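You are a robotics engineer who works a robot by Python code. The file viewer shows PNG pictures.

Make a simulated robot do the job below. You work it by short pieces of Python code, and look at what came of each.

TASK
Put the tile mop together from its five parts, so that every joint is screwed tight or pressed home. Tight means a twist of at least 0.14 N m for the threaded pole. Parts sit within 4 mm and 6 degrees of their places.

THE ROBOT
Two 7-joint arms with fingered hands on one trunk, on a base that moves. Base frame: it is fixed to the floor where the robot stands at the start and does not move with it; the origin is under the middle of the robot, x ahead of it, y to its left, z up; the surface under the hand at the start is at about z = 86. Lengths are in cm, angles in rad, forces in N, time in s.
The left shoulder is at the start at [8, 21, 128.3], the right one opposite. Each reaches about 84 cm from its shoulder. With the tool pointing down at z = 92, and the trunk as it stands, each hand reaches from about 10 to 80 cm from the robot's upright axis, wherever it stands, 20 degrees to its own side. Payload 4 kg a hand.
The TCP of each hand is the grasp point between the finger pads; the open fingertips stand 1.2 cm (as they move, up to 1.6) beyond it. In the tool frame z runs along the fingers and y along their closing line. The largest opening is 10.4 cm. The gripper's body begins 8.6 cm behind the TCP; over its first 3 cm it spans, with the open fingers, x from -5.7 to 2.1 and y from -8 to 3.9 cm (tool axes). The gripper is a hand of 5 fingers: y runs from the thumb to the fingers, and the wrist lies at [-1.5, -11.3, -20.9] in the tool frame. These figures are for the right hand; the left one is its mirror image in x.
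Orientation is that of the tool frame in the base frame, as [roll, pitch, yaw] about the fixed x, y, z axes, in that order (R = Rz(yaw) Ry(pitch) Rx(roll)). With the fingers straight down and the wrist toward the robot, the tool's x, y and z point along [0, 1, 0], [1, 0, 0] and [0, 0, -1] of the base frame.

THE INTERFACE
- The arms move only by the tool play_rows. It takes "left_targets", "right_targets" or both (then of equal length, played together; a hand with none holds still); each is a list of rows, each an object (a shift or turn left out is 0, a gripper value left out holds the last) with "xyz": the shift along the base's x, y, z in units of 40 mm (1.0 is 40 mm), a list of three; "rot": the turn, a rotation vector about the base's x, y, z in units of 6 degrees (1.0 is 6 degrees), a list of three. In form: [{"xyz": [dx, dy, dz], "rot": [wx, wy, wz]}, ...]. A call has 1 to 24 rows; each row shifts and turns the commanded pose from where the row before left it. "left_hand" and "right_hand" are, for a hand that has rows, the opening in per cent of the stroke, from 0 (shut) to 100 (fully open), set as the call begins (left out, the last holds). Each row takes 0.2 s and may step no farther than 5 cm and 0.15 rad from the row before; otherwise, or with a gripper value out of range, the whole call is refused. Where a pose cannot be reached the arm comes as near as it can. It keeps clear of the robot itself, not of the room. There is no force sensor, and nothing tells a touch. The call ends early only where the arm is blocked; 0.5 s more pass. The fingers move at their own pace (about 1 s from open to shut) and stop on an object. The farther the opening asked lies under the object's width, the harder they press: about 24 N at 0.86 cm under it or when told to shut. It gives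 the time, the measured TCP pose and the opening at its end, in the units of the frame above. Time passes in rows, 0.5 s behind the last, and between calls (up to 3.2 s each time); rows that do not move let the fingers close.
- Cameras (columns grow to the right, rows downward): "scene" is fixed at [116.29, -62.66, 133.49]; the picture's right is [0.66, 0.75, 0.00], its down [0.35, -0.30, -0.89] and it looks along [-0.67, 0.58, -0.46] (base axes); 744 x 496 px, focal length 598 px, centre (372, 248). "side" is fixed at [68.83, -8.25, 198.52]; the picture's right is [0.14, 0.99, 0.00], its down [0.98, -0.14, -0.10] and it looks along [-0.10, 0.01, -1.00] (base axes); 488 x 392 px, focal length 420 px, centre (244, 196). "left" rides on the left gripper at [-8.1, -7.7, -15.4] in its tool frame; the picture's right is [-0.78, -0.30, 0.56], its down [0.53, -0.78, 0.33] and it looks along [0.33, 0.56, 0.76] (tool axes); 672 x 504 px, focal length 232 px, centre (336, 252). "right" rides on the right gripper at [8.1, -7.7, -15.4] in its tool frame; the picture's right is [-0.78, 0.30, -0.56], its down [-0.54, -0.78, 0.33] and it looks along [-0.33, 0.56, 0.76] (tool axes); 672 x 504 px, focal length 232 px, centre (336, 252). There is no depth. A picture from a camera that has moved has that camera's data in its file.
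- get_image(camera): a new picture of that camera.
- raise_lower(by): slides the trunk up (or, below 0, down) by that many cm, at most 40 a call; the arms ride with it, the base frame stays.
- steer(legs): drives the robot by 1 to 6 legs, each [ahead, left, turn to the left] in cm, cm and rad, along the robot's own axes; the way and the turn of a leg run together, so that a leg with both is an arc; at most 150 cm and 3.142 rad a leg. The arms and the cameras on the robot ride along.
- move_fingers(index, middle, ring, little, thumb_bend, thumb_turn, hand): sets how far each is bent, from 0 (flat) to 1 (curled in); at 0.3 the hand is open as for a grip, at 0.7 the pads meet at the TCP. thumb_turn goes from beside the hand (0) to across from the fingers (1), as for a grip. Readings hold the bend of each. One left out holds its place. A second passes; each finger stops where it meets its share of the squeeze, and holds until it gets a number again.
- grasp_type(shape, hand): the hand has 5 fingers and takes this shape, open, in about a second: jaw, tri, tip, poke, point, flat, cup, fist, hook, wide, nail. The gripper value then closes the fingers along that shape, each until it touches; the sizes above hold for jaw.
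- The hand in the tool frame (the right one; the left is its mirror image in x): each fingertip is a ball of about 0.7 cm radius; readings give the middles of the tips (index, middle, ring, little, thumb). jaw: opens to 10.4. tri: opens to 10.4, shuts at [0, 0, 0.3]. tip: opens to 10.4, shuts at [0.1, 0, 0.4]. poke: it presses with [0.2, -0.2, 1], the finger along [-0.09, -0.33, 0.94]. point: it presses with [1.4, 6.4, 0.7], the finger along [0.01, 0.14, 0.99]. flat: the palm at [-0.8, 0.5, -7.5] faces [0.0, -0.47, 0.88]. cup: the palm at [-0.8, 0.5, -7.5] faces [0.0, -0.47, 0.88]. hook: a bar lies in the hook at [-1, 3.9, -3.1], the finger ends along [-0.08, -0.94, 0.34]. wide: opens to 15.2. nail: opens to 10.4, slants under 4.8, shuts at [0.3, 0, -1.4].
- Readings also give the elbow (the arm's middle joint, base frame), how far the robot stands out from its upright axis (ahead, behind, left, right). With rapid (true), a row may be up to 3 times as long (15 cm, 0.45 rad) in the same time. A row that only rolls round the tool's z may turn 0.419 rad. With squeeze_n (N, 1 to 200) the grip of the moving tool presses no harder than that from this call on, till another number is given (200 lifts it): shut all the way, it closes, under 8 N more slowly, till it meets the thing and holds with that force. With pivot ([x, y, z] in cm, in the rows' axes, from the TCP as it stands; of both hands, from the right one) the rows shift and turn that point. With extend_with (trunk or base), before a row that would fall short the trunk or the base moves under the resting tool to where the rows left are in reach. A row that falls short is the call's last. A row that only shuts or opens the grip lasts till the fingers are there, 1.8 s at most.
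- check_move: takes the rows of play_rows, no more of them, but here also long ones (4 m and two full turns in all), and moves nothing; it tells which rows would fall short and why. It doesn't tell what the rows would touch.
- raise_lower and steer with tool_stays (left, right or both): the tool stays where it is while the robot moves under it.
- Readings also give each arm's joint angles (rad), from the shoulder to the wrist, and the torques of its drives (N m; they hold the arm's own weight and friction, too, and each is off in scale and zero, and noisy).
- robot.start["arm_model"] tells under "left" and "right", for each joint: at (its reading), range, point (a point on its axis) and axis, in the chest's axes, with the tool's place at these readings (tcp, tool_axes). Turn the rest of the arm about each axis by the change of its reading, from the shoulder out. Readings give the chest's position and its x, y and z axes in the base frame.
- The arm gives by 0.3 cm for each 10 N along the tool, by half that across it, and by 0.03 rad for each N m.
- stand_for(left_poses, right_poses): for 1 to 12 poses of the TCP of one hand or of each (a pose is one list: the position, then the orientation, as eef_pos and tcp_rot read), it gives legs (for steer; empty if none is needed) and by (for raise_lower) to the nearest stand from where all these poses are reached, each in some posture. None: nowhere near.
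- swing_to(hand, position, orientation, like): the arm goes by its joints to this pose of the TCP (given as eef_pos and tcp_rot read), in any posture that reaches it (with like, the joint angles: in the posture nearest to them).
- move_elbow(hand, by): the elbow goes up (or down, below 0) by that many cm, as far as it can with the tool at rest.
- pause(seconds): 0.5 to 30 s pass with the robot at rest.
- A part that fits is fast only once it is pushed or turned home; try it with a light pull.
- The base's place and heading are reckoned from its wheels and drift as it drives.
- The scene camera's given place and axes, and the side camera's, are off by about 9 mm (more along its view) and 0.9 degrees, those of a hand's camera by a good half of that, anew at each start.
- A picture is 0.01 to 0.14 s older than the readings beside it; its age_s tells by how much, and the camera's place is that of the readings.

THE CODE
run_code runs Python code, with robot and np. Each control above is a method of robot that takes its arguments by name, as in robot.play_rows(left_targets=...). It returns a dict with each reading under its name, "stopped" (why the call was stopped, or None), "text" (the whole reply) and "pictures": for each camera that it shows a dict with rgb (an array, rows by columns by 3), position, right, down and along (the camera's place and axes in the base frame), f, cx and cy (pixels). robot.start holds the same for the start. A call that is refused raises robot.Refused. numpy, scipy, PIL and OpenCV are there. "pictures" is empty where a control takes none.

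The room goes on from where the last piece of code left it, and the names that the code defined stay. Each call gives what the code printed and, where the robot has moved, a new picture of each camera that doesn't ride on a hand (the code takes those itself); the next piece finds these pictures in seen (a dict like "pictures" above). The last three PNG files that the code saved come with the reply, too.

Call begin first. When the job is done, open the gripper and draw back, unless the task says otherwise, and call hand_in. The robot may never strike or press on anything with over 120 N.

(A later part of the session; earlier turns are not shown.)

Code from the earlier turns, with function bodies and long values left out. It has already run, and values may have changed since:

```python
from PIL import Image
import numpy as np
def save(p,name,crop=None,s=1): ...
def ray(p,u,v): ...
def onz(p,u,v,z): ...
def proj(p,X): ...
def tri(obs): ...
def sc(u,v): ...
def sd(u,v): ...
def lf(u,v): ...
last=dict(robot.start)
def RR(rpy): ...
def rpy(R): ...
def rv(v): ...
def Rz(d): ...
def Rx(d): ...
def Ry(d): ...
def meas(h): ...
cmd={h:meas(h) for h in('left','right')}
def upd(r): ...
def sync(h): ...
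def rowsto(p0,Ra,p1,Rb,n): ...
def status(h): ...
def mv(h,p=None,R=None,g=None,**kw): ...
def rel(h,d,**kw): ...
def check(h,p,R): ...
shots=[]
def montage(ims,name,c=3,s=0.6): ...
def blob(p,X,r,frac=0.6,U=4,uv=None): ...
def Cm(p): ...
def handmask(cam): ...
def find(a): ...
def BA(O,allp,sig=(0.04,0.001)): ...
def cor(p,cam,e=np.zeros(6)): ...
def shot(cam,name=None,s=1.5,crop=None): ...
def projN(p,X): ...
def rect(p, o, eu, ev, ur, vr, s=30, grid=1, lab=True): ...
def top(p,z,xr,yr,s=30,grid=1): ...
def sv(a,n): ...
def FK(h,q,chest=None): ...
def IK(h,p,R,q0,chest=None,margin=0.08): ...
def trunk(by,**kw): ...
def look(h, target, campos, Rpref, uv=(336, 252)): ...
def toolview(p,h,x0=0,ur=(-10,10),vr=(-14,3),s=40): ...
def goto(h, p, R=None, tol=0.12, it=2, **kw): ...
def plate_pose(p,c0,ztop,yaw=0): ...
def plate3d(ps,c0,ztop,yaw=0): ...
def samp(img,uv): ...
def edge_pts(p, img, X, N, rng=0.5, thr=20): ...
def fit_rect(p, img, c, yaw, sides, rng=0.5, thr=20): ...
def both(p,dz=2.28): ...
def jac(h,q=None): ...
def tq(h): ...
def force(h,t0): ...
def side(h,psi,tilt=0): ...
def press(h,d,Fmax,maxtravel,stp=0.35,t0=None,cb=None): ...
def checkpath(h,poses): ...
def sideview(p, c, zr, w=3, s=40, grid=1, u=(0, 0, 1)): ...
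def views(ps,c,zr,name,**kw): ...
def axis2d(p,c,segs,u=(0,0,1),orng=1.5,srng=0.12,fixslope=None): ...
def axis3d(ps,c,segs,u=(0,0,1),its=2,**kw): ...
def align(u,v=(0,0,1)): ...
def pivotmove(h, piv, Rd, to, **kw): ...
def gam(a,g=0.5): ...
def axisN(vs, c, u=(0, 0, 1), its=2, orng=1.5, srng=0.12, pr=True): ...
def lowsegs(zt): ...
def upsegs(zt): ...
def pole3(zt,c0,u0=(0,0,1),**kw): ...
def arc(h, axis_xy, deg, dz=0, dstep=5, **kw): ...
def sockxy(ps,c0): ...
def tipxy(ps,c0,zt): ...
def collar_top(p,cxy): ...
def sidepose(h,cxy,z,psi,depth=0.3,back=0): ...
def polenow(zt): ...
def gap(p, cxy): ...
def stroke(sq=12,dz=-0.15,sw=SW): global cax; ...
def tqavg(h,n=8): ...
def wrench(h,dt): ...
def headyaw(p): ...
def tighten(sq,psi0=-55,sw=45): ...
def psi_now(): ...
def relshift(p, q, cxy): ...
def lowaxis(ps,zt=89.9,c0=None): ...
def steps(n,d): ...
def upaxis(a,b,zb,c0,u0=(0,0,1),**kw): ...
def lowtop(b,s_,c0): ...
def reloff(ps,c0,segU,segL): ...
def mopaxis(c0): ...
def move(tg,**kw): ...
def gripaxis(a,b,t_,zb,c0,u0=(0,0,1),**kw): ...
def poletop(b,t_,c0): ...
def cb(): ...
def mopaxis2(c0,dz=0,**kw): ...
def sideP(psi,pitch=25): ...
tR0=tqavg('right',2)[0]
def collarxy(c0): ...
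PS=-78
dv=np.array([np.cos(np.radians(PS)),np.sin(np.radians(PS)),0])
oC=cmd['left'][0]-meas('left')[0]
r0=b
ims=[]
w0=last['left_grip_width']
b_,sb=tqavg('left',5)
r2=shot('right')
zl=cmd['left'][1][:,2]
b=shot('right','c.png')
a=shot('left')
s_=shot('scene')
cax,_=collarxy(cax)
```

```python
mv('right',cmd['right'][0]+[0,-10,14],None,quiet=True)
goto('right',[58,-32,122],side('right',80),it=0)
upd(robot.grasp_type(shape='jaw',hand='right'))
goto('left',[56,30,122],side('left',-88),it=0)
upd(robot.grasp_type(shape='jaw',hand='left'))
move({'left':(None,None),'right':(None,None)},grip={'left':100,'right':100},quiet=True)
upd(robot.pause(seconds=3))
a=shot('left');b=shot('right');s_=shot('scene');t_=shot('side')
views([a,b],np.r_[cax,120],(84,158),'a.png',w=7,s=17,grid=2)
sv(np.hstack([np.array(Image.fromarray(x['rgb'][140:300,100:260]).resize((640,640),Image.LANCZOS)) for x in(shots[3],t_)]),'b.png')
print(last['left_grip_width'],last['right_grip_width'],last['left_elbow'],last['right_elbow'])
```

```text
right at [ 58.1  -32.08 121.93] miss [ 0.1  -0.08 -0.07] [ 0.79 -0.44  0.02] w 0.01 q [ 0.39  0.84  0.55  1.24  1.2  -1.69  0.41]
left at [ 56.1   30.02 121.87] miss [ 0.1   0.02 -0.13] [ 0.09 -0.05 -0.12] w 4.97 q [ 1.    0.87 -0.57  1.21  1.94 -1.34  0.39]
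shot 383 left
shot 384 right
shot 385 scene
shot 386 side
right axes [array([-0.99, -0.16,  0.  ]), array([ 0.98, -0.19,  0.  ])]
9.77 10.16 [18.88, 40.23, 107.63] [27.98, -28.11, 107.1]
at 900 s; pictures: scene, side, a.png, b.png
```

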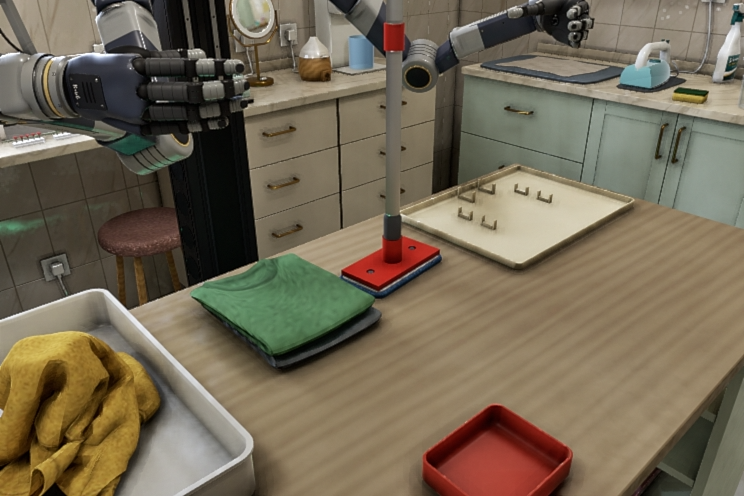

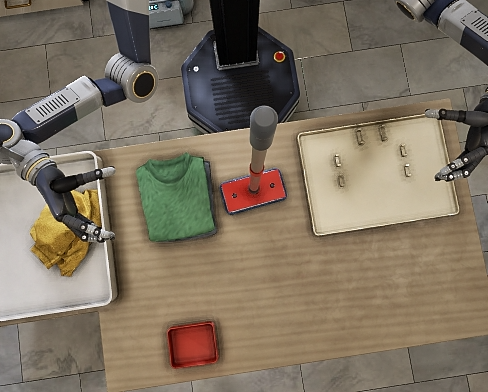

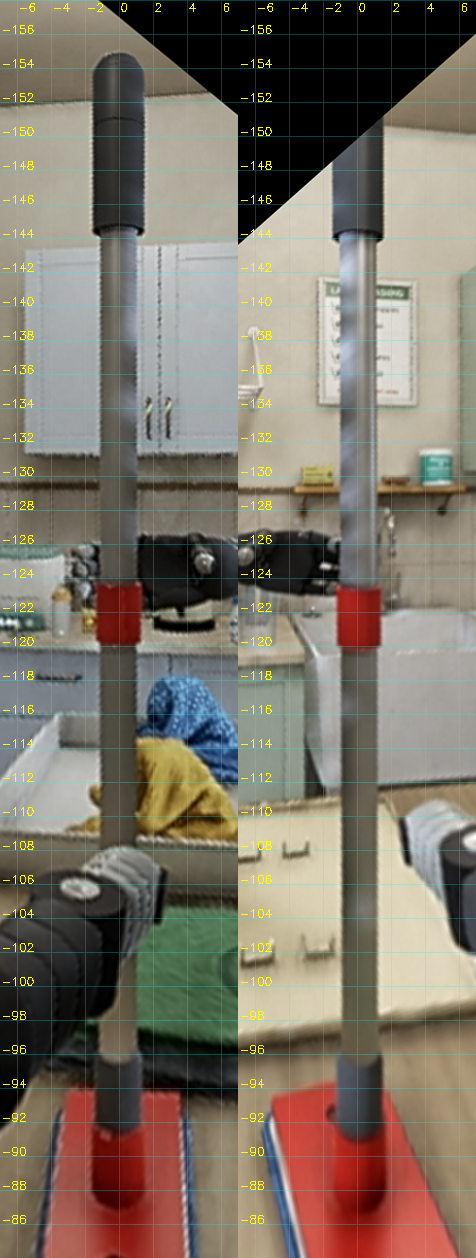

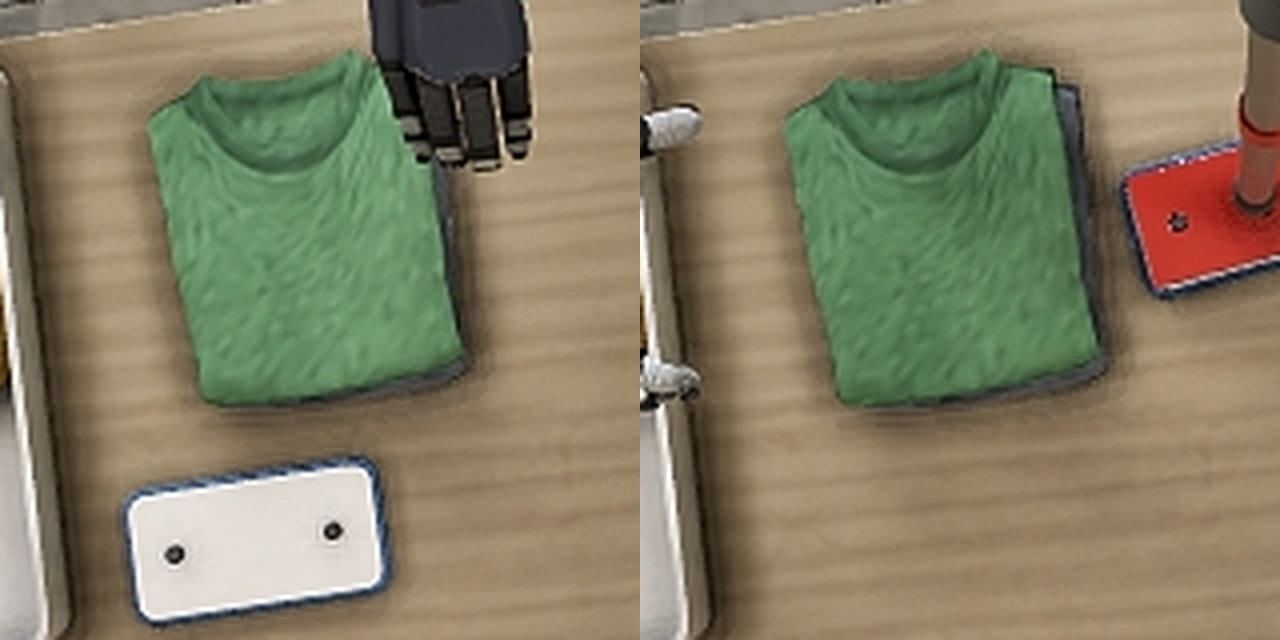

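Request:
hand_in()

```text
Handed in.
```

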